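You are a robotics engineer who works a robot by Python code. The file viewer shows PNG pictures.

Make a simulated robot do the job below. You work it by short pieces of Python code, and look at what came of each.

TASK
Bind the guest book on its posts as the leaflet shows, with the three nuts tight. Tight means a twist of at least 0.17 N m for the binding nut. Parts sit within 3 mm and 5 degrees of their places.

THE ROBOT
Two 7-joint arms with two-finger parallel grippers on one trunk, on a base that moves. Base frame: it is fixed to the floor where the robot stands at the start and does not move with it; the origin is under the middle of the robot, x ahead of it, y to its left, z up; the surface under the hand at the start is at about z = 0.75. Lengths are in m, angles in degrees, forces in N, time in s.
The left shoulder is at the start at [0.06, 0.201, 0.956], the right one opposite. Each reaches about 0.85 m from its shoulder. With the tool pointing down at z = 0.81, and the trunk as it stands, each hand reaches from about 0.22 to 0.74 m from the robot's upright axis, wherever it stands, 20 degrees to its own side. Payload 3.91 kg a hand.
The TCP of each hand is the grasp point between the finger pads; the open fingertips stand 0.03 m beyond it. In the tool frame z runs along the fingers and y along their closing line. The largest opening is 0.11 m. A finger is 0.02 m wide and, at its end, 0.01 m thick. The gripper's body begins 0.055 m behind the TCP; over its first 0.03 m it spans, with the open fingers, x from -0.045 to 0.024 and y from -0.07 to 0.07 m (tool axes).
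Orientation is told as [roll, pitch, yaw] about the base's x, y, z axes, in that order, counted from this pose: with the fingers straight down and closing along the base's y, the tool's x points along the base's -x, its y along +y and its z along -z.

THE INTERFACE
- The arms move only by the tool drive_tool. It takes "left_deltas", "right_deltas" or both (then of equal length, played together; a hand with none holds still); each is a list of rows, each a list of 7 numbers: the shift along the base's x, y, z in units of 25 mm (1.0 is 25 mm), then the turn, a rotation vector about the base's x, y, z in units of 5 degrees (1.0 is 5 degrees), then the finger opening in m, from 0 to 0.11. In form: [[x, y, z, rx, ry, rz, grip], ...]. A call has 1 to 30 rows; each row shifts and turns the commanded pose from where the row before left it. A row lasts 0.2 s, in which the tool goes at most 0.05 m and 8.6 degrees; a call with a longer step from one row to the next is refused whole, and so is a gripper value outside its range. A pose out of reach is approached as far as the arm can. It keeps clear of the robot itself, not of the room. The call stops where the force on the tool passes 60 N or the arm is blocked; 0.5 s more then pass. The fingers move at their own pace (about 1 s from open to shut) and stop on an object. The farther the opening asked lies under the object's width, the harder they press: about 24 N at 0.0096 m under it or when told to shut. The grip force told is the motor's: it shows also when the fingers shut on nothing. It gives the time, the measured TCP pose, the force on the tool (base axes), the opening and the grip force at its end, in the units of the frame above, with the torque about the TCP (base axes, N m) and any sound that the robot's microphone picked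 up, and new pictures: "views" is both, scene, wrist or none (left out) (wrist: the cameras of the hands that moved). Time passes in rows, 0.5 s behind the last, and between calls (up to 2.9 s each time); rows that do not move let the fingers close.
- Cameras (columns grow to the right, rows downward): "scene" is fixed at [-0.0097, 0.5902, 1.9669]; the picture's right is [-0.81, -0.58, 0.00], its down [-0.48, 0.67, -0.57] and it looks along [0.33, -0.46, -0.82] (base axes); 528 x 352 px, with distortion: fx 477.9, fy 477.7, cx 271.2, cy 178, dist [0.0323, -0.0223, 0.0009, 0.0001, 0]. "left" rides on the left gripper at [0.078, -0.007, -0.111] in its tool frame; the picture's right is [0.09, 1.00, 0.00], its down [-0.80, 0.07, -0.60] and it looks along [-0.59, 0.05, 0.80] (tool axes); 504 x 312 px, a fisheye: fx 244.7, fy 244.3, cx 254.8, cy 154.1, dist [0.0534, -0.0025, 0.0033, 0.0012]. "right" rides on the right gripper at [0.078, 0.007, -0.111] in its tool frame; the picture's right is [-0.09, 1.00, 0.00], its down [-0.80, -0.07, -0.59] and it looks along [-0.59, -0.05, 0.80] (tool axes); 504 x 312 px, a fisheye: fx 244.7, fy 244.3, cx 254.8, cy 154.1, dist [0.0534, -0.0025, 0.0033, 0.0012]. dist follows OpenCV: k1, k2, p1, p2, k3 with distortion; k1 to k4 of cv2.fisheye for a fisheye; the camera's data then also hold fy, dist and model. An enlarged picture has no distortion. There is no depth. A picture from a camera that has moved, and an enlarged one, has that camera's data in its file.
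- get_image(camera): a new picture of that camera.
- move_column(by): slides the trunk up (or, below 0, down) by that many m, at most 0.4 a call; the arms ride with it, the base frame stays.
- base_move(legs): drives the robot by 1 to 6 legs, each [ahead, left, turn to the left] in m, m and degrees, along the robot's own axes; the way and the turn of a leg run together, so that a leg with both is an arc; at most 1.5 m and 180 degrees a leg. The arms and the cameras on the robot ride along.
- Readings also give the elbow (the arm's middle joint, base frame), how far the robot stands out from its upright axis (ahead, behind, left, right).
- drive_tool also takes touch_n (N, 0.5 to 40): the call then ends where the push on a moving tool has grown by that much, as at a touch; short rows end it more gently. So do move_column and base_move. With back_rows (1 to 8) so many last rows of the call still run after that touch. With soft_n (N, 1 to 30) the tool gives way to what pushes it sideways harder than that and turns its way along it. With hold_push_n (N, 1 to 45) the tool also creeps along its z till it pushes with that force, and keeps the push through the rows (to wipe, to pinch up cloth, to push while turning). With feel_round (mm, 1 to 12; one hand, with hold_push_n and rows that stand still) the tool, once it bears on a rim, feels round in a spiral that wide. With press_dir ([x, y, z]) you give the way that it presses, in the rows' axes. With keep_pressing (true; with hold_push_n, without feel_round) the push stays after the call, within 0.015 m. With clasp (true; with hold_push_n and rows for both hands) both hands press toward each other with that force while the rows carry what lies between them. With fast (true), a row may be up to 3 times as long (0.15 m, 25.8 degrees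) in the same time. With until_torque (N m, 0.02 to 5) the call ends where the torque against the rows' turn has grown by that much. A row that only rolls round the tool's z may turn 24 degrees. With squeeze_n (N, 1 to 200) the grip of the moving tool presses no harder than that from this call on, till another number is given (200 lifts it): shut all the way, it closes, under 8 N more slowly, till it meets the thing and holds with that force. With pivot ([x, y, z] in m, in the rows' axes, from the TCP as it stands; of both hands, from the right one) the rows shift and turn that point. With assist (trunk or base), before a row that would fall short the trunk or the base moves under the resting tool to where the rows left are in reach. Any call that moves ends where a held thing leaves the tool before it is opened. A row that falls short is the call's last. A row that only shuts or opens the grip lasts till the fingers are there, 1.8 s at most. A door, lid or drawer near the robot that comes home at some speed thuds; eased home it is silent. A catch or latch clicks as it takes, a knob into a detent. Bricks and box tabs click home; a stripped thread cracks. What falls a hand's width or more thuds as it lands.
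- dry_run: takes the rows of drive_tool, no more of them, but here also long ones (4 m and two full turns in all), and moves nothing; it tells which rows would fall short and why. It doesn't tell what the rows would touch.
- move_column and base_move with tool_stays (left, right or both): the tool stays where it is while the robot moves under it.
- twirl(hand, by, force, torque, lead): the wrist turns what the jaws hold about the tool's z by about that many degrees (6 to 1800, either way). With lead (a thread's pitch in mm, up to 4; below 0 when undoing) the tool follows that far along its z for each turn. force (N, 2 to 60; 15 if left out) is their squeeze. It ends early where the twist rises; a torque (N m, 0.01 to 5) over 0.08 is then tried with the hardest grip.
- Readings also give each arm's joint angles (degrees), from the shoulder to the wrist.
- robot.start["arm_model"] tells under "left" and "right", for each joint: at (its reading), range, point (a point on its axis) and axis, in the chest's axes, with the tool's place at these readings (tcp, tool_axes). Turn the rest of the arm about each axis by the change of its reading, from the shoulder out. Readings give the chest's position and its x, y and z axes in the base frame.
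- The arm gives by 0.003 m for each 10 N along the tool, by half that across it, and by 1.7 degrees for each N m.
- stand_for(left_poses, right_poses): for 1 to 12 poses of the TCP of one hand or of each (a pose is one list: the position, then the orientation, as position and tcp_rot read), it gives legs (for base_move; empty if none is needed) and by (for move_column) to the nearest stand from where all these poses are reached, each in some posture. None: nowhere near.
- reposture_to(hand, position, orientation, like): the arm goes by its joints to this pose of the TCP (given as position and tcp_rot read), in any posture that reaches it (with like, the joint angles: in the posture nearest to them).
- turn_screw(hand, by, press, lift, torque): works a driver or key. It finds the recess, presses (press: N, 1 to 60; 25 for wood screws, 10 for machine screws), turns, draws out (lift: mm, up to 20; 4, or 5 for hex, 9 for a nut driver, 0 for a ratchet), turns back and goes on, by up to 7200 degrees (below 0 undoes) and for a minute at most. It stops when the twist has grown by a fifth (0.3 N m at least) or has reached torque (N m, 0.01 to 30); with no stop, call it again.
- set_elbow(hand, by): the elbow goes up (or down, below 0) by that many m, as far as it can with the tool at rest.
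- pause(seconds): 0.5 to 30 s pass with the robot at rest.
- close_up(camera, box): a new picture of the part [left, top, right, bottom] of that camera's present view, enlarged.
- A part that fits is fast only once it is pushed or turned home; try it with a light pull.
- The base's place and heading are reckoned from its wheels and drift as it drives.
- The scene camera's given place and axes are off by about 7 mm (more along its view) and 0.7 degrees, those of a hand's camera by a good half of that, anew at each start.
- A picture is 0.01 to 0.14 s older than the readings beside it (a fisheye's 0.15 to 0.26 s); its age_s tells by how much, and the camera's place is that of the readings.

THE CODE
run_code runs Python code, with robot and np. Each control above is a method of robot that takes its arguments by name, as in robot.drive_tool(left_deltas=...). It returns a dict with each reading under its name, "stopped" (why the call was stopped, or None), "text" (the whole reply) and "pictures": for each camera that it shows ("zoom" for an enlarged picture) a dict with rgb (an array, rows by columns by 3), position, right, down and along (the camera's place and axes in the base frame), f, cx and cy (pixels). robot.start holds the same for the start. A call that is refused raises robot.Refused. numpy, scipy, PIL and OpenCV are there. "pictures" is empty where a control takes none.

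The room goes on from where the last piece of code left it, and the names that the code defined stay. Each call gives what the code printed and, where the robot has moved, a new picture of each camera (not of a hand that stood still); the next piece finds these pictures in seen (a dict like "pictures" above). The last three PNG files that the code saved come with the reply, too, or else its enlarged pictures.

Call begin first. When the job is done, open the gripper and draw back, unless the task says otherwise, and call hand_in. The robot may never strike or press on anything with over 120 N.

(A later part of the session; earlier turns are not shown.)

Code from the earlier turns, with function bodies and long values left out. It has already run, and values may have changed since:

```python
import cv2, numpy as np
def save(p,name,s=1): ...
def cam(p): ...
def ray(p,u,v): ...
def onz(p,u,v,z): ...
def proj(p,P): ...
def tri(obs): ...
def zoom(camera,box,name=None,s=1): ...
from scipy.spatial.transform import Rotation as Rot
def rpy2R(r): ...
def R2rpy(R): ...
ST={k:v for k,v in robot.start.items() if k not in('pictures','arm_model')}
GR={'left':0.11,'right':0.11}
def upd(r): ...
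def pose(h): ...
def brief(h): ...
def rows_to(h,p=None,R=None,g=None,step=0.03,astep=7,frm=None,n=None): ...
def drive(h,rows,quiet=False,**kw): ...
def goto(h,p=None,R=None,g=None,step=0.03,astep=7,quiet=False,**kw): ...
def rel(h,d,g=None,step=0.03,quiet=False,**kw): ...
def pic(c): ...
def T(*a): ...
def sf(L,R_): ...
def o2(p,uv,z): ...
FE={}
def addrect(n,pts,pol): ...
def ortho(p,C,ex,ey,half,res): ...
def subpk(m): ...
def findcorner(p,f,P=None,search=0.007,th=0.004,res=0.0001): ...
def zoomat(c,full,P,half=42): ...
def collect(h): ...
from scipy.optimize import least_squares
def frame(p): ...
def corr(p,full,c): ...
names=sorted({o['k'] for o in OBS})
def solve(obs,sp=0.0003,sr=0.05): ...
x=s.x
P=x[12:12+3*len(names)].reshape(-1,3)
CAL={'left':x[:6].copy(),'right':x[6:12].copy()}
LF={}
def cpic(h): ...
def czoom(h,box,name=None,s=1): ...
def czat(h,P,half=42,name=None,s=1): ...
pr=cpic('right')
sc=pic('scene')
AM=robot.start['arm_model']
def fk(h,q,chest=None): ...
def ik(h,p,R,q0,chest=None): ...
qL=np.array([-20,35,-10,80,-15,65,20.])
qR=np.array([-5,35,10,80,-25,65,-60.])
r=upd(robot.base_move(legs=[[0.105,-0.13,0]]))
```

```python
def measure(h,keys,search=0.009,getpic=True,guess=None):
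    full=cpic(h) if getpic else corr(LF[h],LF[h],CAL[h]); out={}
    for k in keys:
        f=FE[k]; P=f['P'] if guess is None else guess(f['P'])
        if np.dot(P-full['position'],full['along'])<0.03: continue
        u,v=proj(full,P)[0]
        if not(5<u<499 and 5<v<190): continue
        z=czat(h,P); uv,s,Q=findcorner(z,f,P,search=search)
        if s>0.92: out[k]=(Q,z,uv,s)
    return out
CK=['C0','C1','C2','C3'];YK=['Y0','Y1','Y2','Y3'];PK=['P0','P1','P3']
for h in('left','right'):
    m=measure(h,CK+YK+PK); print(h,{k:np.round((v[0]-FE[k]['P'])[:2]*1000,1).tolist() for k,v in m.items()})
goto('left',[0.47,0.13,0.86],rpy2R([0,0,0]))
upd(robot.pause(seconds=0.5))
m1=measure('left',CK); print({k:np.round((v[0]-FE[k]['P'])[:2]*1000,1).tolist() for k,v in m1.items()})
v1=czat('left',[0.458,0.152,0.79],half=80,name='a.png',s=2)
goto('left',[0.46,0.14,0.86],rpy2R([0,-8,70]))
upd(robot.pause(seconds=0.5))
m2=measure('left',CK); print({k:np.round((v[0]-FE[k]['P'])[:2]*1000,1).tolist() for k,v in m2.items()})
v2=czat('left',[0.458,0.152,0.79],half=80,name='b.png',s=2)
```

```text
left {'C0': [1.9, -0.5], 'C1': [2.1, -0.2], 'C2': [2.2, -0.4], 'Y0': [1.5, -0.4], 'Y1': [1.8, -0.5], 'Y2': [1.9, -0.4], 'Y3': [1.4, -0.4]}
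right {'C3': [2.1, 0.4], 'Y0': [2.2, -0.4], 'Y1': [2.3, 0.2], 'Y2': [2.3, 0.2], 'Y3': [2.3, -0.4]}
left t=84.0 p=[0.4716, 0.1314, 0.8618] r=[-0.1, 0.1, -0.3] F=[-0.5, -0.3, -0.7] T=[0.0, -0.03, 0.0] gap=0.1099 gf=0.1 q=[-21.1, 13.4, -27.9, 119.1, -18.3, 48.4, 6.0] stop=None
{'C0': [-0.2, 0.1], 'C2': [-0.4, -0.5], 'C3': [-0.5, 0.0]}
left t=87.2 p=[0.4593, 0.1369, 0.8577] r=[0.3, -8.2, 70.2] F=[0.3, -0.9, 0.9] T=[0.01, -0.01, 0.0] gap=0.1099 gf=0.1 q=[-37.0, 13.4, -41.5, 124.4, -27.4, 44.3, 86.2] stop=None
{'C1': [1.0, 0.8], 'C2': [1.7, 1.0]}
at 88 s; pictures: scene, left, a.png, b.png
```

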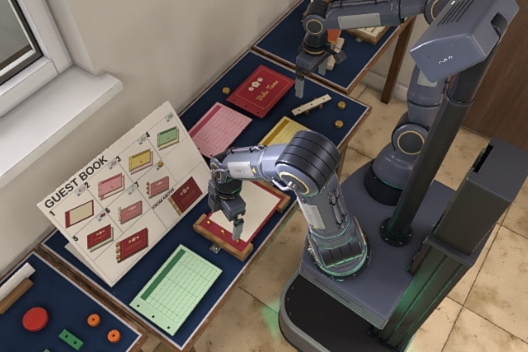

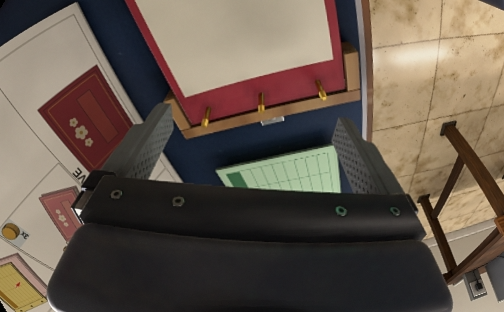

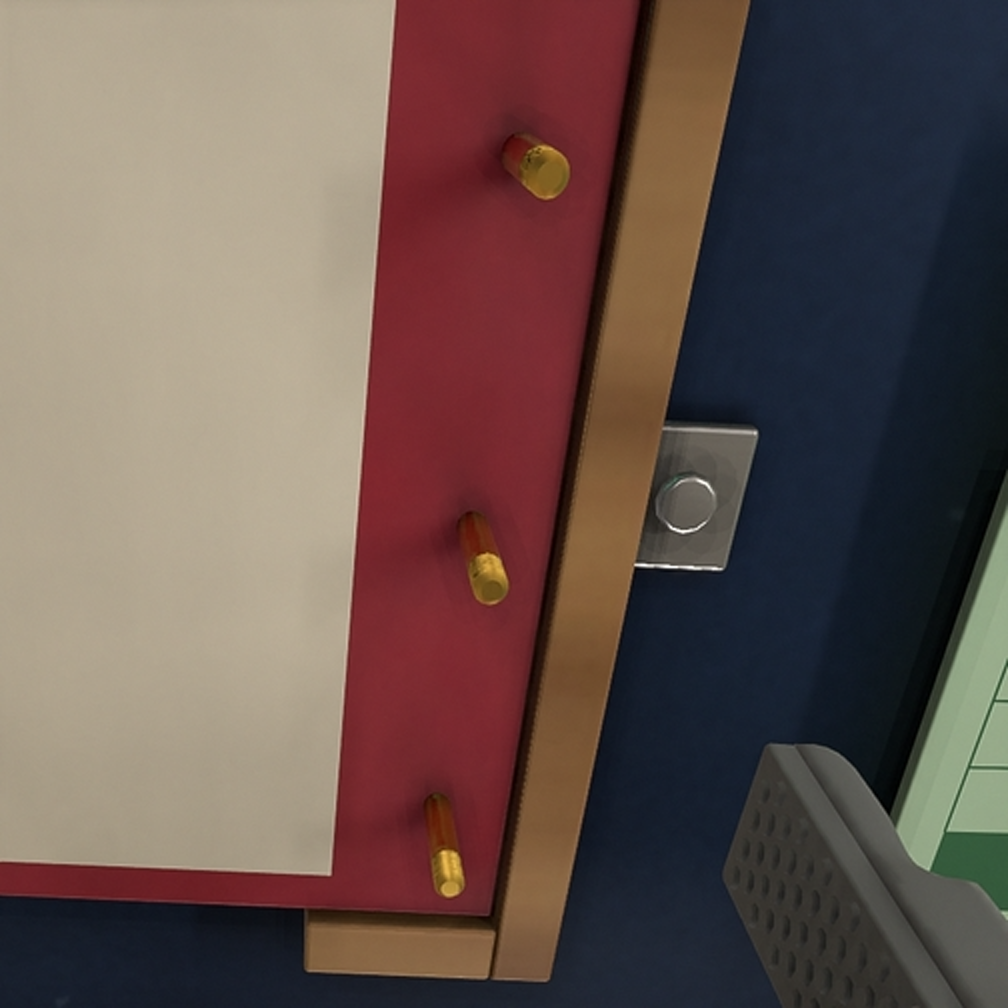

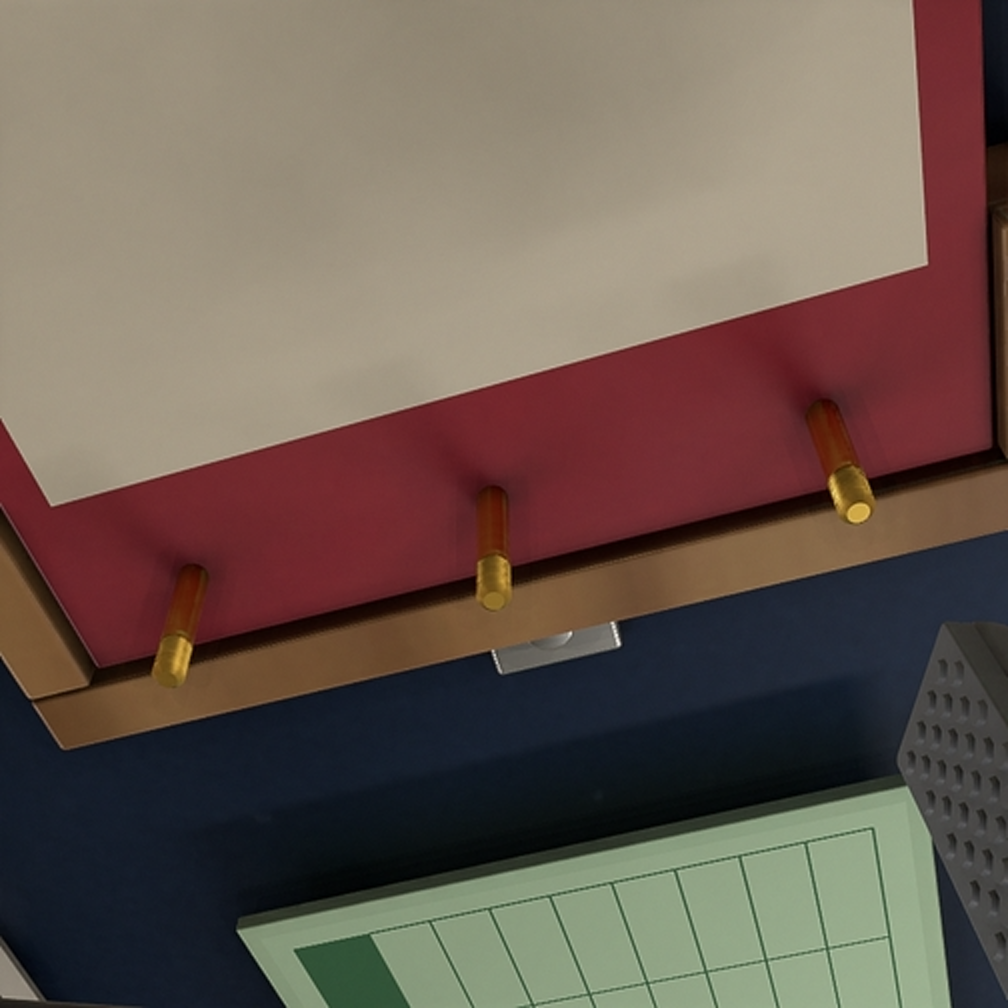

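```python
def shifted(p,d):
    q=dict(p); q['position']=np.array(p['position'])-d; return q
d1=np.mean([m1[k][0]-FE[k]['P'] for k in m1],0); d2=np.mean([m2[k][0]-FE[k]['P'] for k in m2],0)
w1=shifted(v1,d1);w2=shifted(v2,d2)
Cc=np.array([FE[k]['P'] for k in CK]); ex=(Cc[2]-Cc[1]+Cc[3]-Cc[0]);ex[2]=0;ex/=np.linalg.norm(ex);ey=np.cross([0,0,1],ex)
print('yaw',np.degrees(np.arctan2(ex[1],ex[0])))
O=(Cc[1]+Cc[2])/2
def loc(P): return np.array([(P-O)@ex,(P-O)@ey,P[2]-O[2]])*1000
for a,b in [((551,175),(859,512)),((492,590),(494,599)),((451,888),(170,676))]:
    X,e=T(w1,a,w2,b); print(X,loc(X),e)
print('cream',[loc(c) for c in Cc])
print('board corner',loc(o2(w1,(490,914),0.7712)),'jig corner',[loc(T(w1,a,w2,b)[0]) for a,b in [((549,980),(66,748)),((492,978),(33,700))]])
print('post dia',np.linalg.norm(o2(w2,(476,575),0.793)-o2(w2,(511,575),0.793)),'flat',np.linalg.norm(o2(w2,(847,512),0.797)-o2(w2,(871,512),0.797)))
goto('left',[0.46,0.10,0.92],rpy2R([0,0,0]),quiet=True)
goto('right',[0.50,-0.40,0.97],rpy2R([0,0,0]),quiet=True)
goto('left',[0.55,-0.09,0.92],rpy2R([0,0,0]))
print(robot.dry_run(left_deltas=rows_to('left',[0.73,-0.11,0.88]))['text'])
```

```text
yaw 1.783154855125468
[0.4078 0.1527 0.7992] [-50.0193  17.574   27.837 ] [0.3, 0.3]
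[0.4576 0.1542 0.7988] [-0.1606 17.5786 27.4206] [0.08, 0.08]
[0.5074 0.1559 0.7983] [49.6232 17.7002 26.9737] [0.13, 0.13]
cream [array([ -65.9511, -169.8449,    0.0587]), array([-65.9906,  -0.0167,   0.0453]), array([65.9906,  0.0167, -0.0453]), array([  65.9843, -169.8782,   -0.0285])]
board corner [73.1227 30.2545 -0.1336] jig corner [array([85.6083, 42.9782,  3.4516]), array([86.4459, 32.1584,  2.4776])]
post dia 0.005001555211350822 flat 0.003202145062638524
left t=94.5 p=[0.5485, -0.0894, 0.92] r=[-0.1, 0.0, 0.2] F=[-1.0, 0.8, 0.3] T=[-0.01, -0.02, -0.01] gap=0.1099 gf=0.0 q=[-43.1, 33.7, -20.6, 93.3, -7.6, 63.4, 29.2] stop=None
every row is in reach
at 94 s; pictures: scene, right, left
```

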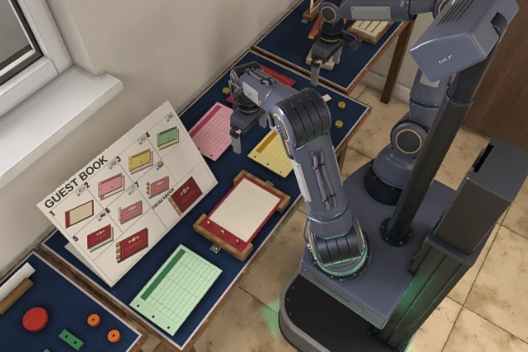

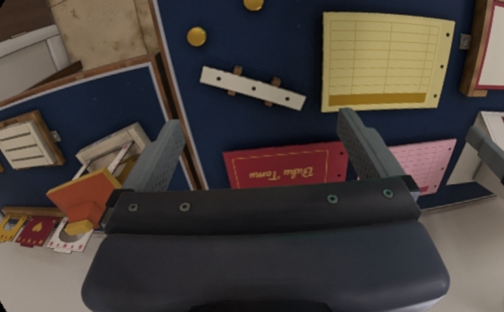

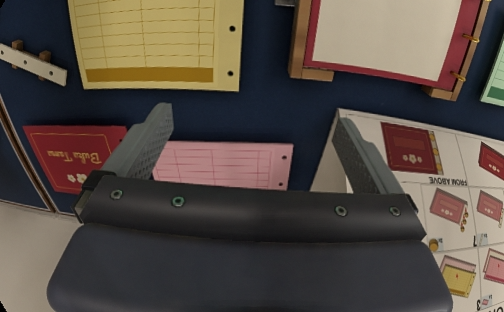

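```python
goto('right',[0.52,-0.45,0.97],rpy2R([0,0,0]),quiet=True)
goto('left',[0.71,-0.125,0.90],rpy2R([0,0,0]),touch_n=8)
upd(robot.pause(seconds=0.5))
m3=measure('left',PK); print({k:np.round((v[0]-FE[k]['P'])[:2]*1000,1).tolist() for k,v in m3.items()})
v3=czat('left',[0.72,-0.125,0.766],half=125,name='a.png',s=2)
v4=czat('left',[0.72,-0.02,0.766],half=70,name='b.png',s=2)
zoom('scene',[130,60,300,200],'c.png',2)
```

```text
left t=103.0 p=[0.711, -0.1239, 0.8998] r=[0.0, 0.2, -0.3] F=[-0.2, -0.4, 0.0] T=[0.01, -0.01, 0.01] gap=0.1099 gf=0.1 q=[-29.6, 61.2, -17.2, 46.9, -3.8, 80.2, 21.0] stop=None
{'P1': [2.8, 1.9]}
at 103 s; pictures: scene, right, left, a.png, b.png, c.png
```

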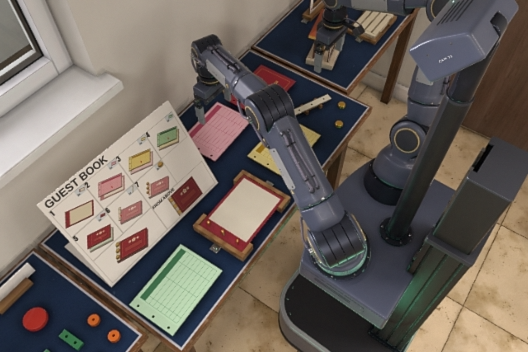

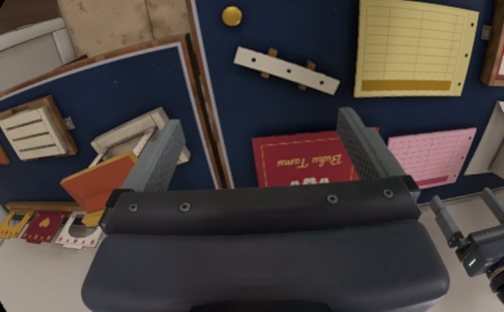

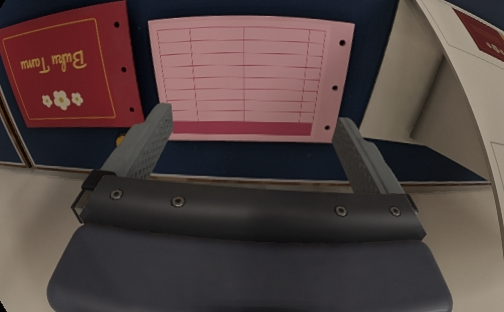

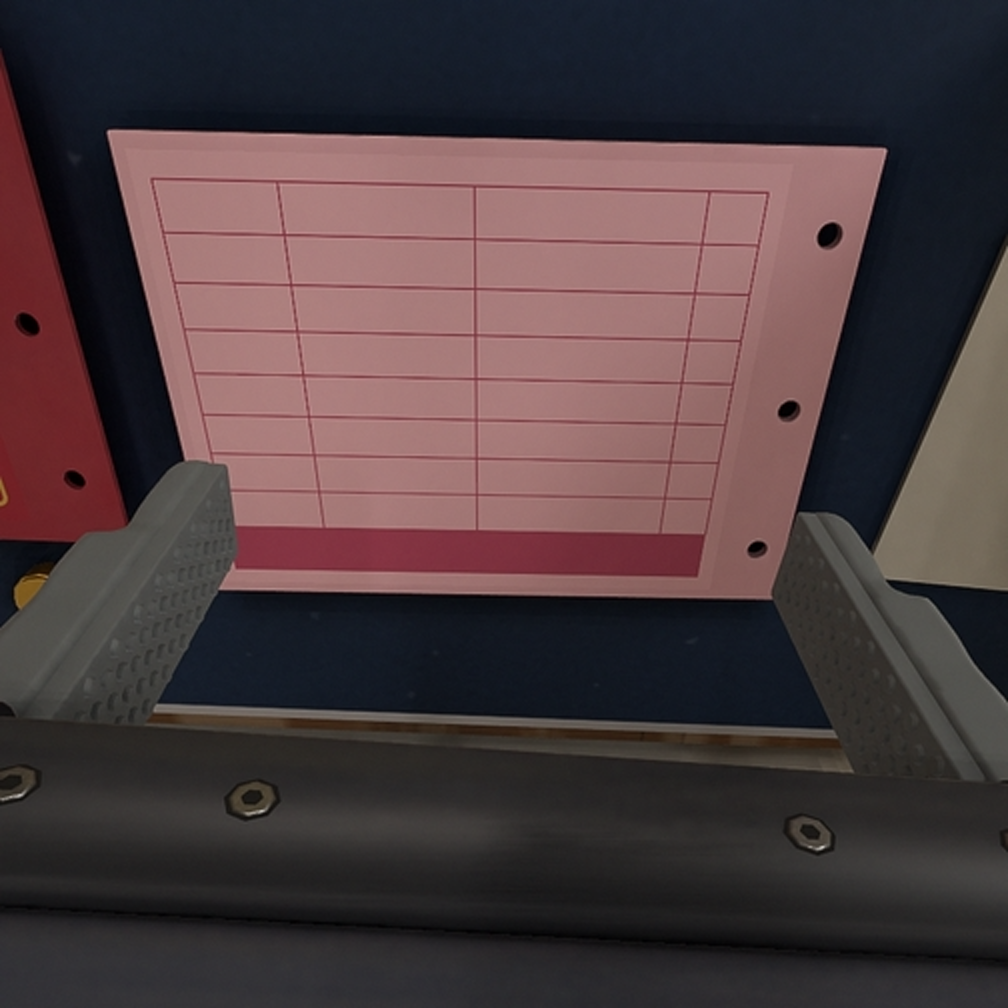

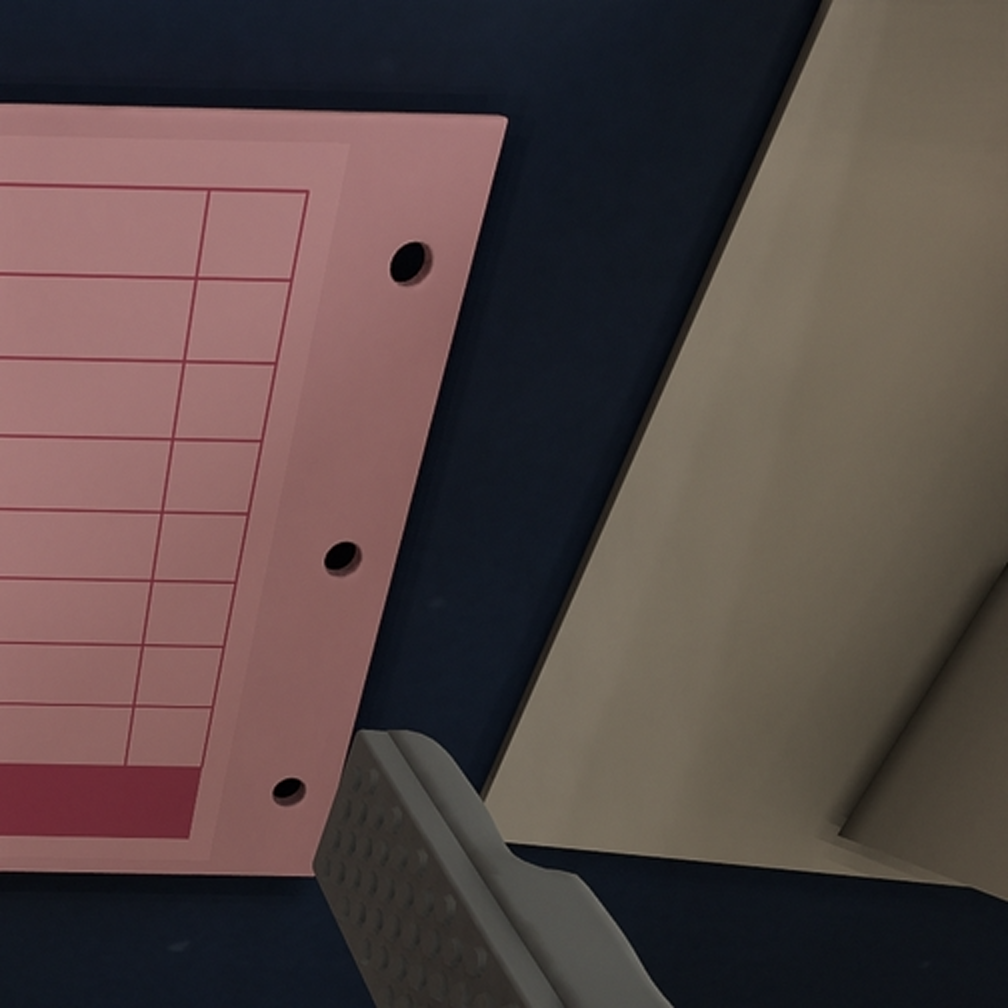

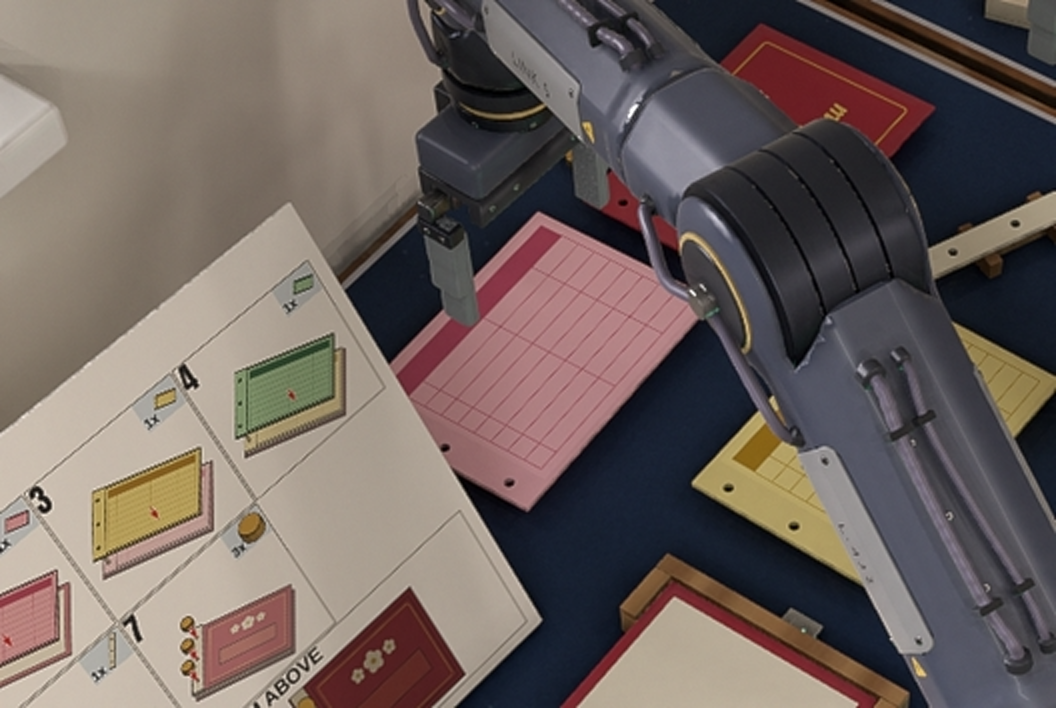

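```python
zs=0.7662
H=[o2(v4,u,zs) for u in[(411,263),(343,558),(289,791)]]; print('holes',H, np.linalg.norm(H[0]-H[2]))
pex=(H[2]-H[0]);pex/=np.linalg.norm(pex);pey=np.cross([0,0,1],pex); print('yaw',np.degrees(np.arctan2(pex[1],pex[0])))
def pl(P): return np.round([(P-H[1])@pex*1000,(P-H[1])@pey*1000],1)
print('corners',pl(o2(v4,(508,118),zs)),pl(o2(v3,(887,151),zs)),pl(o2(v3,(107,132),zs)),pl(o2(v4,(300,877),zs)))
print('grid',[pl(o2(v3,u,zs)) for u in[(151,178),(769,193),(278,183),(475,187),(709,192),(703,534),(697,577)]])
print('hole dia',np.linalg.norm(o2(v4,(390,263),zs)-o2(v4,(432,263),zs)))
print('cover edge',[(o2(v3,u,zs),pl(o2(v3,u,zs))) for u in[(0,50),(65,325),(127,527)]])
print('leaflet foot',[(o2(v4,u,0.75),pl(o2(v4,u,0.75))) for u in[(822,0),(480,795)]])
# fingertips in the tool frame
pL,RL=pose('left')
for u in [(800,513),(774,590),(227,464),(238,560)]:
    o,d=ray(v3,u[0]/2,u[1]/2); ot=RL.T@(o-pL); dt=RL.T@d
    print(u, ot+dt*(0.03-ot[2])/dt[2], ot+dt*(np.sign(dt[1])*0.055-ot[1])/dt[1])
```

```text
holes [array([ 0.6678, -0.0385,  0.7662]), array([ 0.7178, -0.0354,  0.7662]), array([ 0.7679, -0.0324,  0.7662])] 0.10033898504705614
yaw 3.503309716007018
corners [-70.9   9.9] [-70.5  10. ] [ -70.6 -194.6] [71.7  6.7]
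grid [array([ -60.3, -185.8]), array([-60.1, -19.1]), array([ -59.8, -151.8]), array([-59.9, -98.7]), array([-60. , -35.3]), array([ 44.7, -20.1]), array([ 62.3, -19.4])]
hole dia 0.006945269770200655
cover edge [(array([ 0.6438, -0.2567,  0.7662]), array([ -87.4, -216.4])), (array([ 0.7099, -0.2571,  0.7662]), array([ -21.5, -220.8])), (array([ 0.7774, -0.2525,  0.7662]), array([  46.2, -220.3]))]
leaflet foot [(array([0.6275, 0.0208, 0.75  ]), array([-86.7,  61.6])), (array([0.7743, 0.0169, 0.75  ]), array([59.6, 48.7]))]
(800, 513) [0.0087 0.0569 0.03  ] [0.0108 0.055  0.0257]
(774, 590) [-0.0096  0.0569  0.03  ] [-0.0069  0.055   0.0257]
(227, 464) [ 0.0093 -0.055   0.03  ] [ 0.0093 -0.055   0.03  ]
(238, 560) [-0.012  -0.0554  0.03  ] [-0.0113 -0.055   0.0289]
at 103 s; pictures: none, as the robot has not moved
```

```python
def Rz(a): return Rot.from_euler('z',a,degrees=True).as_matrix()
def grasp_poses(Hc,yaw,ztip,gl=0.004,gr=0.003,L=0.1944,e=0.010,roll=-6):
    Z=Rz(yaw); RL=Z@rpy2R([roll,0,0]); RR=Z@rpy2R([0,0,90])
    tipL=np.array([Hc[0],Hc[1],ztip])+Z@np.array([0,e+gl,0]); pL=tipL-RL@np.array([0,0.055,0.03])
    pR=np.array([Hc[0],Hc[1],ztip+0.03])+Z@np.array([0,-L-0.010-gr,0])
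    return pL,RL,pR,RR
def both(pL,RL,pR,RR,gL=None,gR=None,step=0.02,astep=5,extra=0,quiet=False,**kw):
    n=max(len(rows_to('left',pL,RL,gL,step,astep)),len(rows_to('right',pR,RR,gR,step,astep)))
    a=rows_to('left',pL,RL,gL,n=n);b=rows_to('right',pR,RR,gR,n=n)
    a+=[[0]*6+[a[-1][6]]]*extra;b+=[[0]*6+[b[-1][6]]]*extra
    return drive2(a,b,quiet,**kw)
def drive2(a,b,quiet=False,**kw):
    f=lambda rows:[[float(x) for x in r] for r in rows]
    r=upd(robot.drive_tool(left_deltas=f(a),right_deltas=f(b),**kw)); GR['left']=a[-1][6];GR['right']=b[-1][6]
    if not quiet: print(brief('left'));print(brief('right'))
    return r
Hp=H[1].copy();yawp=3.5
pL,RL,pR,RR=grasp_poses(Hp,yawp,0.758); print(pL,R2rpy(RL),pR,R2rpy(RR))
goto('left',pL+[0,-0.025,0.04],RL,touch_n=6)
goto('left',pL+[0,0,0.02],RL,step=0.005,touch_n=3)
goto('right',[0.62,-0.36,0.93],rpy2R([0,0,60]),g=0.07)
print(robot.dry_run(right_deltas=rows_to('right',pR+[0,-0.02,0.06],RR))['text'])
```

```text
[ 0.7201 -0.0729  0.7936] [-6.   0.   3.5] [ 0.7305 -0.2424  0.788 ] [ 0.   0.  93.5]
left t=106.8 p=[0.7216, -0.0987, 0.8316] r=[-6.0, 0.0, 3.7] F=[0.1, 0.3, 0.4] T=[0.0, 0.03, 0.02] gap=0.1099 gf=0.1 q=[-23.3, 61.9, -15.3, 55.1, -0.2, 67.2, 19.5] stop=None
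left t=108.6 p=[0.7203, -0.0732, 0.8128] r=[-6.0, 0.1, 3.2] F=[-0.5, 1.1, -0.2] T=[-0.02, 0.03, -0.01] gap=0.1099 gf=0.0 q=[-20.8, 61.1, -15.2, 58.5, -0.6, 64.0, 16.6] stop=None
right t=110.8 p=[0.6214, -0.3581, 0.9301] r=[0.2, -0.1, 60.2] F=[0.5, 0.5, -1.0] T=[0.0, -0.03, 0.02] gap=0.07 gf=0.1 q=[0.4, 29.7, 7.9, 82.3, -25.0, 72.4, -45.3] stop=None
every row is in reach
at 111 s; pictures: scene, right, left
```

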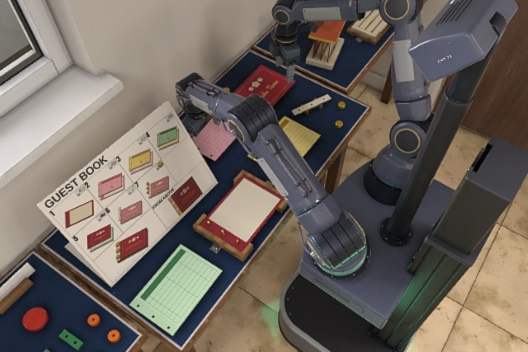

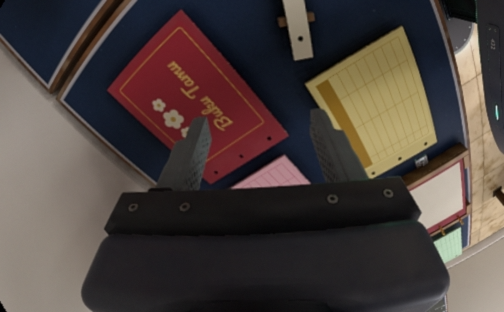

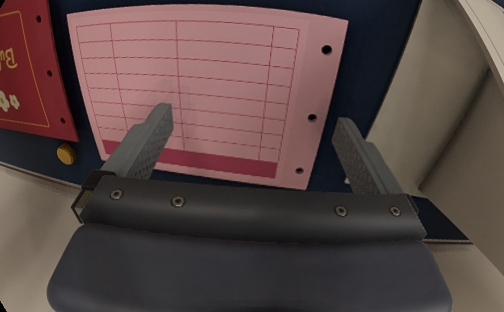

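```python
goto('right',pR+[0,-0.02,0.07],RR)
goto('right',pR+[0,0,0.016],RR,step=0.01,touch_n=4)
goto('right',pR+[0,0,0.016],RR)
cpic('right'); v5=czat('right',pR+[0,0,-0.022],half=110,name='a.png',s=2)
```

```text
right t=112.7 p=[0.7311, -0.2619, 0.8568] r=[-0.3, 0.3, 93.6] F=[0.3, -0.2, 0.6] T=[0.02, 0.01, 0.0] gap=0.07 gf=0.0 q=[-4.9, 56.8, 13.1, 54.8, -31.9, 75.9, -71.4] stop=None
right t=116.0 p=[0.7294, -0.2449, 0.8049] r=[0.2, -0.2, 93.3] F=[-0.1, 0.0, 0.0] T=[0.0, 0.04, 0.0] gap=0.07 gf=0.0 q=[-4.8, 61.2, 12.3, 56.7, -32.4, 70.1, -69.2] stop=None
right t=116.5 p=[0.7311, -0.2422, 0.8036] r=[0.0, -0.3, 93.3] F=[0.7, 0.5, 0.2] T=[-0.01, -0.03, 0.0] gap=0.07 gf=0.0 q=[-5.0, 61.7, 12.3, 56.0, -32.4, 70.4, -69.1] stop=None
at 117 s; pictures: scene, right, a.png
```

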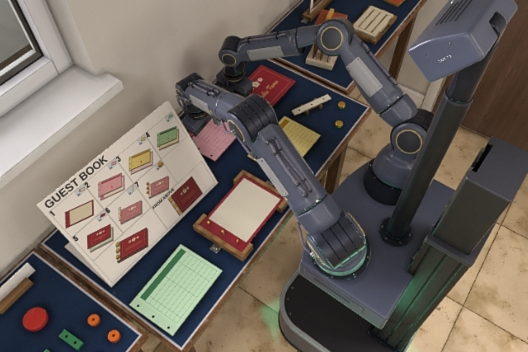

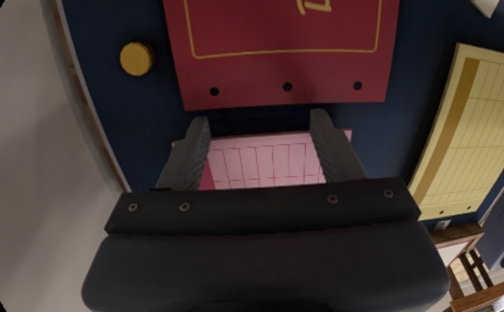

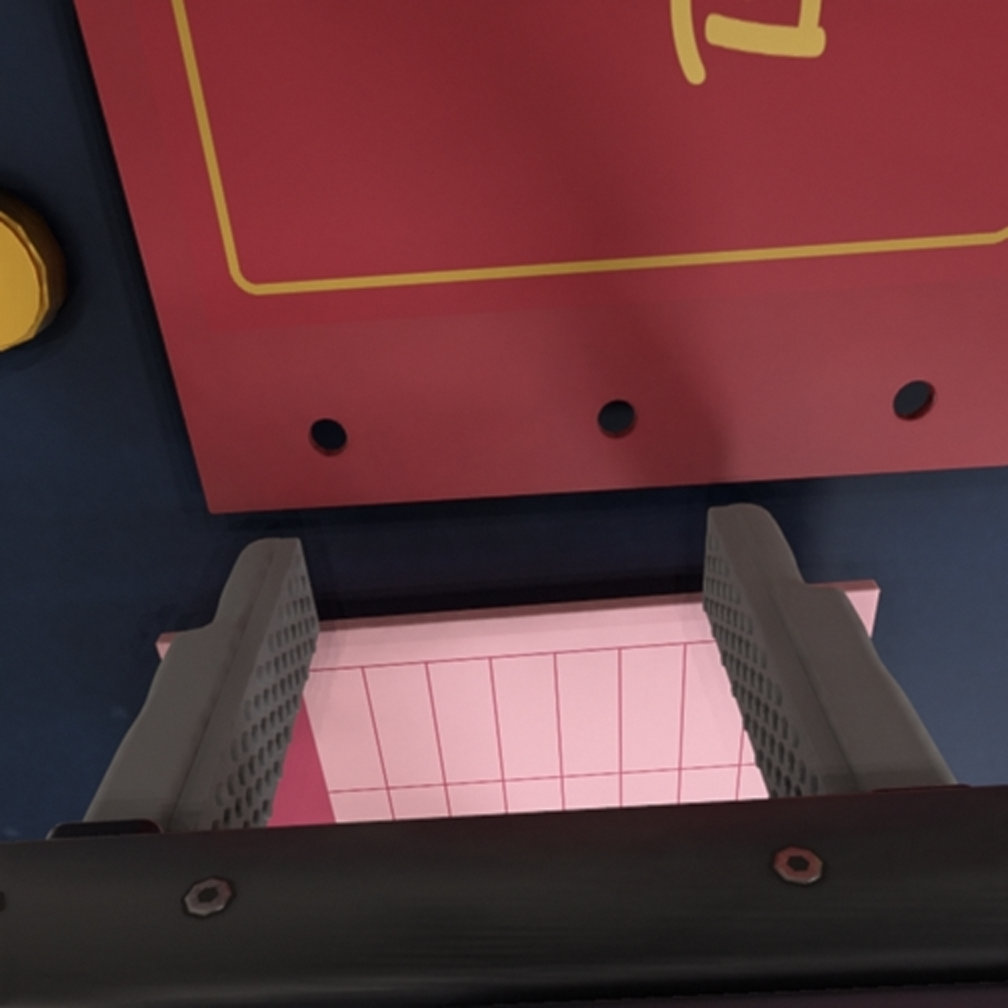

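```python
p_,R_=pose('right')
tl=lambda P:np.round(R_.T@(P-p_)*1000,1)
print('pink edge',[tl(o2(v5,u,zs)) for u in[(158,644),(500,616),(879,591)]])
print('cover edge',[tl(o2(v5,u,0.766)) for u in[(211,512),(700,483),(1000,466)]])
for u in [(300,539),(320,632),(709,508),(703,605)]:
    o,d=ray(v5,u[0]/2,u[1]/2); ot=R_.T@(o-p_); dt=R_.T@d
    print(u, ot+dt*(0.03-ot[2])/dt[2], ot+dt*(np.sign(dt[1])*0.035-ot[1])/dt[1])
```

```text
pink edge [array([-15.7, -68.9,  37.5]), array([-14.9,  -0.5,  37.5]), array([-15.4,  72.2,  37.5])]
cover edge [array([ 11.6, -51. ,  37.5]), array([ 9.7, 37.1, 37.5]), array([ 8.5, 89.3, 37.6])]
(300, 539) [ 0.0085 -0.0339  0.03  ] [ 0.0064 -0.035   0.0341]
(320, 632) [-0.011  -0.0341  0.03  ] [-0.0132 -0.035   0.0334]
(709, 508) [0.0084 0.0374 0.03  ] [0.014  0.035  0.0187]
(703, 605) [-0.0111  0.0373  0.03  ] [-0.0042  0.035   0.019 ]
at 117 s; pictures: none, as the robot has not moved
```

```python
pR2=p_+np.array([0,0.0015,0]);pR2[2]=0.788
goto('right',[pR2[0],pR2[1],p_[2]],RR,quiet=True)
goto('right',pR2,RR,step=0.003,touch_n=3)
goto('left',pL,RL,step=0.003,touch_n=3)
cpic('right'); v5=czat('right',pR+[0,0,-0.022],half=110,name='a.png',s=2)
cpic('left'); v6=czat('left',Hp+[0,-0.03,0],half=120,name='b.png',s=2)
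```

```text
right t=118.6 p=[0.7321, -0.2401, 0.7889] r=[0.1, 0.2, 93.8] F=[-0.8, -0.5, -0.8] T=[0.0, -0.01, 0.0] gap=0.07 gf=0.0 q=[-5.1, 63.1, 11.8, 56.3, -32.9, 68.8, -68.8] stop=None
left t=120.7 p=[0.7185, -0.0725, 0.7954] r=[-6.0, 0.1, 3.7] F=[0.3, -0.6, 0.6] T=[0.01, -0.03, -0.03] gap=0.1099 gf=0.1 q=[-20.3, 62.3, -15.2, 59.7, -0.5, 61.6, 16.8] stop=None
at 121 s; pictures: scene, right, left, a.png, b.png
```

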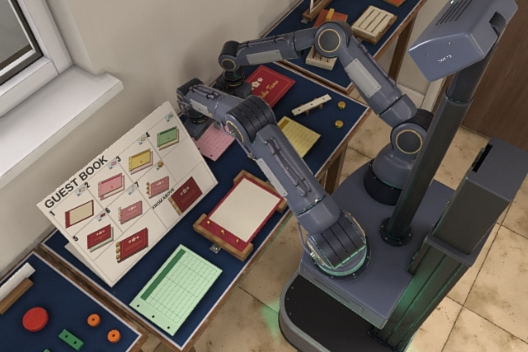

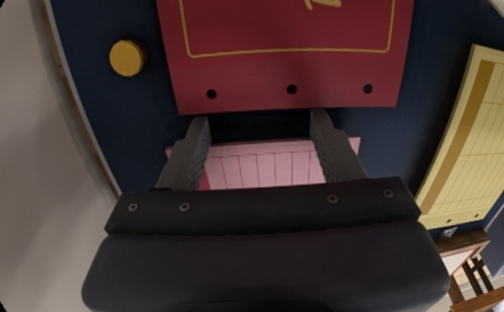

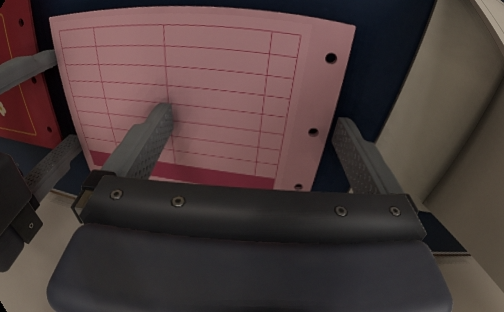

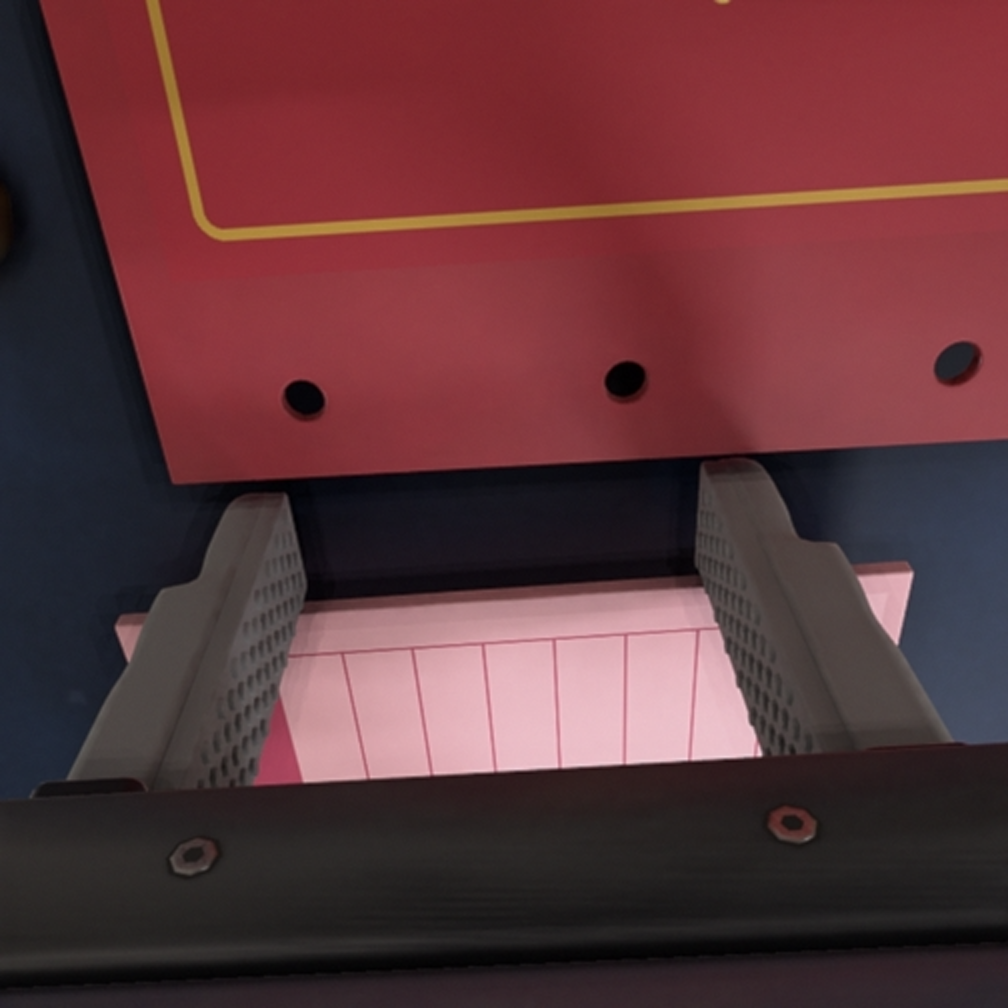

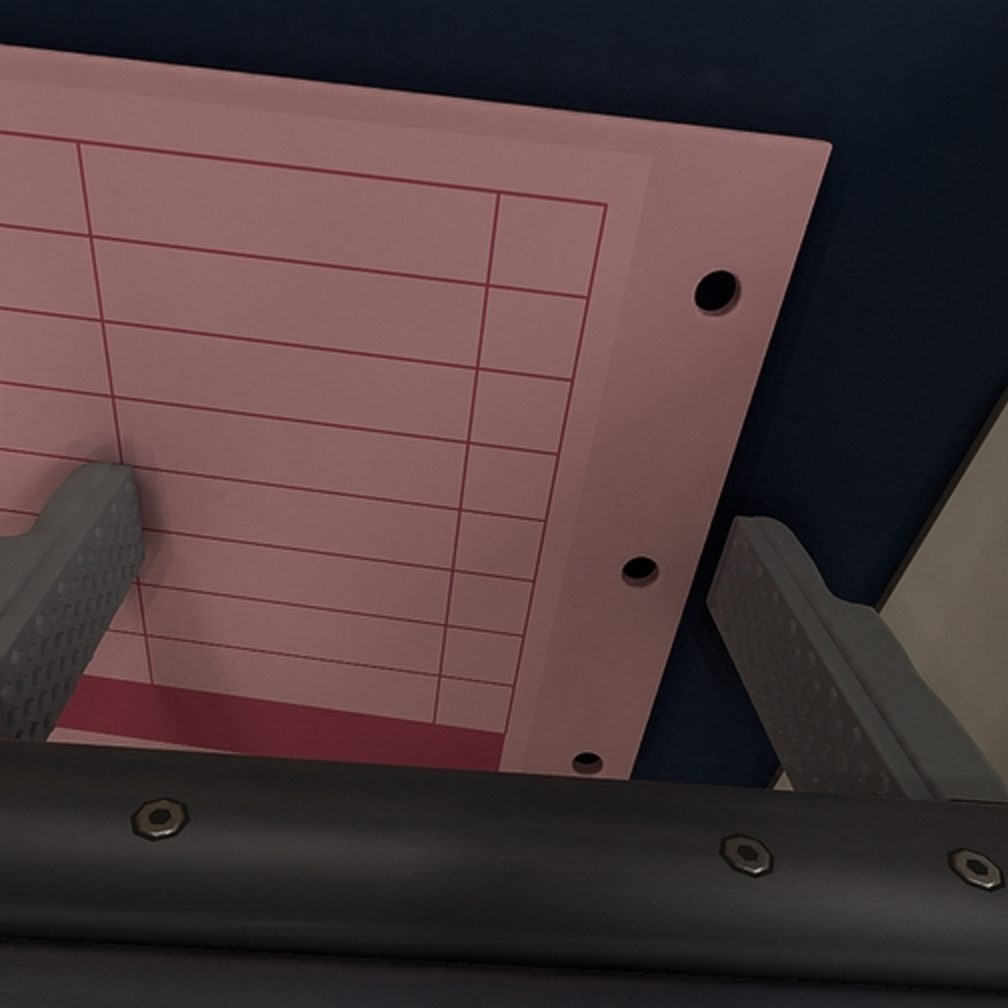

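```python
def nudge2(dL,dR,n=1,still=3,rl=(0,0,0),rr=(0,0,0),**kw):
    a=[list(np.array(dL,float)/n/0.025)+list(np.array(rl,float)/n/5)+[GR['left']]]*n+[[0]*6+[GR['left']]]*still
    b=[list(np.array(dR,float)/n/0.025)+list(np.array(rr,float)/n/5)+[GR['right']]]*n+[[0]*6+[GR['right']]]*still
    return drive2(a,b,**kw)
def brief(h):
    return f"{h[0]} t={ST['clock']} p={ST[h+'_position']} r={ST[h+'_tcp_rot']} F={ST[h+'_ft_force']} T={ST[h+'_torque']} gap={ST[h+'_finger_gap']} gf={ST[h+'_grip_force']} stop={ST['stopped']}"
u=Rz(yawp)@np.array([0,1,0.])
r=nudge2([0.0015,0,-0.002],[-0.001,0,-0.001]); print(r['text'])
r=nudge2(-u*0.004,u*0.0025,n=2)
for i in range(4):
    r=nudge2(-u*0.0007,u*0.0007)
    if ST['left_ft_force'][1]>7: break
```

```text
l t=121.6 p=[0.7205, -0.0733, 0.7954] r=[-6.0, 0.1, 3.7] F=[0.4, 0.8, -0.1] T=[0.02, -0.02, 0.01] gap=0.1099 gf=0.1 stop=None
r t=121.6 p=[0.7302, -0.2394, 0.7883] r=[0.1, 0.2, 93.8] F=[0.4, -1.0, -0.8] T=[0.01, 0.01, -0.03] gap=0.07 gf=0.0 stop=None
clock: 121.6
left_position: [0.7205, -0.0733, 0.7954]
left_tcp_rot: [-6.0, 0.1, 3.7]
left_ft_force: [0.4, 0.8, -0.1]
left_mean force: [0.05, 0.25, 0.1]
left_torque: [0.02, -0.02, 0.01]
left_finger_gap: 0.1099
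left_grip_force: 0.1
left_joint angles: [-20.2, 62.7, -15.2, 59.1, -0.4, 61.7, 16.9]
left_elbow: [0.4468, 0.0239, 1.1377]
right_position: [0.7302, -0.2394, 0.7883]
right_tcp_rot: [0.1, 0.2, 93.8]
right_ft_force: [0.4, -1.0, -0.8]
right_mean force: [-0.27, -0.31, -0.02]
right_torque: [0.01, 0.01, -0.03]
right_finger_gap: 0.07
right_grip_force: 0.0
right_joint angles: [-5.0, 62.9, 11.8, 56.9, -33.0, 68.4, -68.6]
right_elbow: [0.4629, -0.3627, 1.1095]
left joints allow a turn about the tool's z of: [210.0, -180.0]
right joints allow a turn about the tool's z of: [270.0, -110.0]
trunk travel left (down, up): [-0.4, 0.19]
robot x, y, heading: [0.1049, -0.1263, -0.4]
stands out: [0.683, 0.287, 0.292, 0.305]
chest position: [0.108, -0.131, 0.9551]
chest axes: [[1.0, -0.0039, -0.003], [0.0039, 1.0, 0.0002], [0.003, -0.0002, 1.0]]
l t=122.7 p=[0.7198, -0.0758, 0.7934] r=[-5.8, 0.1, 3.7] F=[0.2, 2.7, -0.2] T=[0.12, -0.03, 0.0] gap=0.1099 gf=0.1 stop=None
r t=122.7 p=[0.7283, -0.2384, 0.789] r=[0.1, 0.3, 93.8] F=[0.1, -2.6, -0.1] T=[-0.03, -0.02, 0.01] gap=0.07 gf=0.1 stop=None
l t=123.6 p=[0.7203, -0.0759, 0.7935] r=[-5.7, 0.1, 3.8] F=[-0.8, 3.5, -0.5] T=[0.12, 0.03, -0.03] gap=0.1099 gf=0.1 stop=None
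r t=123.6 p=[0.7283, -0.2383, 0.7889] r=[0.0, 0.4, 93.6] F=[1.2, -3.5, 1.8] T=[-0.07, 0.01, -0.03] gap=0.07 gf=0.1 stop=None
l t=124.5 p=[0.7207, -0.0772, 0.7932] r=[-5.7, 0.1, 3.8] F=[-0.7, 4.2, 0.3] T=[0.11, 0.0, 0.01] gap=0.1099 gf=0.1 stop=None
r t=124.5 p=[0.7315, -0.2383, 0.7878] r=[0.0, 0.5, 93.6] F=[1.3, -5.2, 1.6] T=[-0.1, 0.01, -0.01] gap=0.0701 gf=0.2 stop=None
l t=125.4 p=[0.7208, -0.077, 0.793] r=[-5.6, 0.0, 3.9] F=[-0.2, 6.0, 0.2] T=[0.13, -0.02, -0.05] gap=0.1099 gf=0.1 stop=None
r t=125.4 p=[0.7317, -0.2379, 0.7879] r=[0.1, 0.6, 93.8] F=[0.8, -5.1, 0.1] T=[-0.14, -0.02, 0.08] gap=0.0701 gf=0.8 stop=None
l t=126.3 p=[0.7205, -0.0775, 0.7929] r=[-5.5, 0.0, 3.9] F=[-0.4, 6.8, 0.4] T=[0.18, 0.03, -0.01] gap=0.1099 gf=0.0 stop=None
r t=126.3 p=[0.7301, -0.2384, 0.7894] r=[0.0, 0.7, 93.5] F=[0.0, -7.0, 0.4] T=[-0.14, 0.02, -0.02] gap=0.0701 gf=0.2 stop=None
at 126 s; pictures: scene, left
```

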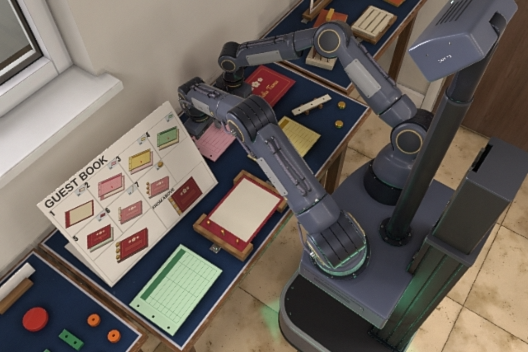

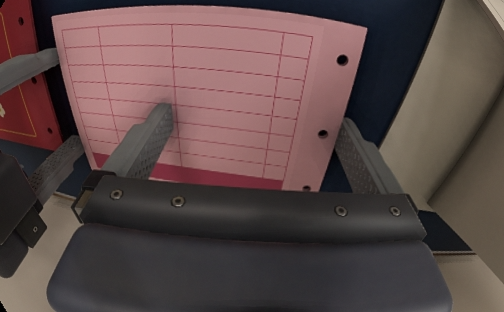

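```python
def brief(h):
    return f"{h[0]} t={ST['clock']} p={ST[h+'_position']} r={ST[h+'_tcp_rot']} F={ST.get(h+'_mean force') or ST[h+'_ft_force']} T={ST[h+'_torque']} gap={ST[h+'_finger_gap']} gf={ST[h+'_grip_force']} stop={ST['stopped']}"
def upd(r):
    for k in('left_mean force','right_mean force'): ST.pop(k,None)
    for k,v in r.items():
        if k!='pictures': ST[k]=v
    return r
r=nudge2(-u*0.002,u*0.002)
b0=cpic('left')
r=nudge2([0,0,0.012],[0,0,0.012],n=4,still=5)
b1=cpic('left'); save(np.vstack([b0['rgb'][:210],b1['rgb'][:210]]),'a.png',2)
```

```text
l t=127.2 p=[0.721, -0.0772, 0.7927] r=[-5.3, 0.2, 3.8] F=[-0.71, 9.62, 0.26] T=[0.28, 0.03, -0.02] gap=0.1099 gf=0.2 stop=None
r t=127.2 p=[0.7306, -0.2379, 0.7894] r=[0.1, 0.9, 93.5] F=[0.51, -9.8, -0.09] T=[-0.2, 0.0, 0.0] gap=0.0701 gf=0.4 stop=None
l t=129.1 p=[0.721, -0.0772, 0.8053] r=[-5.4, 0.1, 3.9] F=[-1.04, 9.56, -0.37] T=[0.2, 0.0, 0.01] gap=0.1099 gf=0.5 stop=None
r t=129.1 p=[0.73, -0.2387, 0.7997] r=[0.1, 0.9, 93.4] F=[0.85, -9.4, -0.34] T=[-0.17, -0.01, -0.08] gap=0.0701 gf=0.1 stop=None
at 129 s; pictures: scene, right, left, a.png
```

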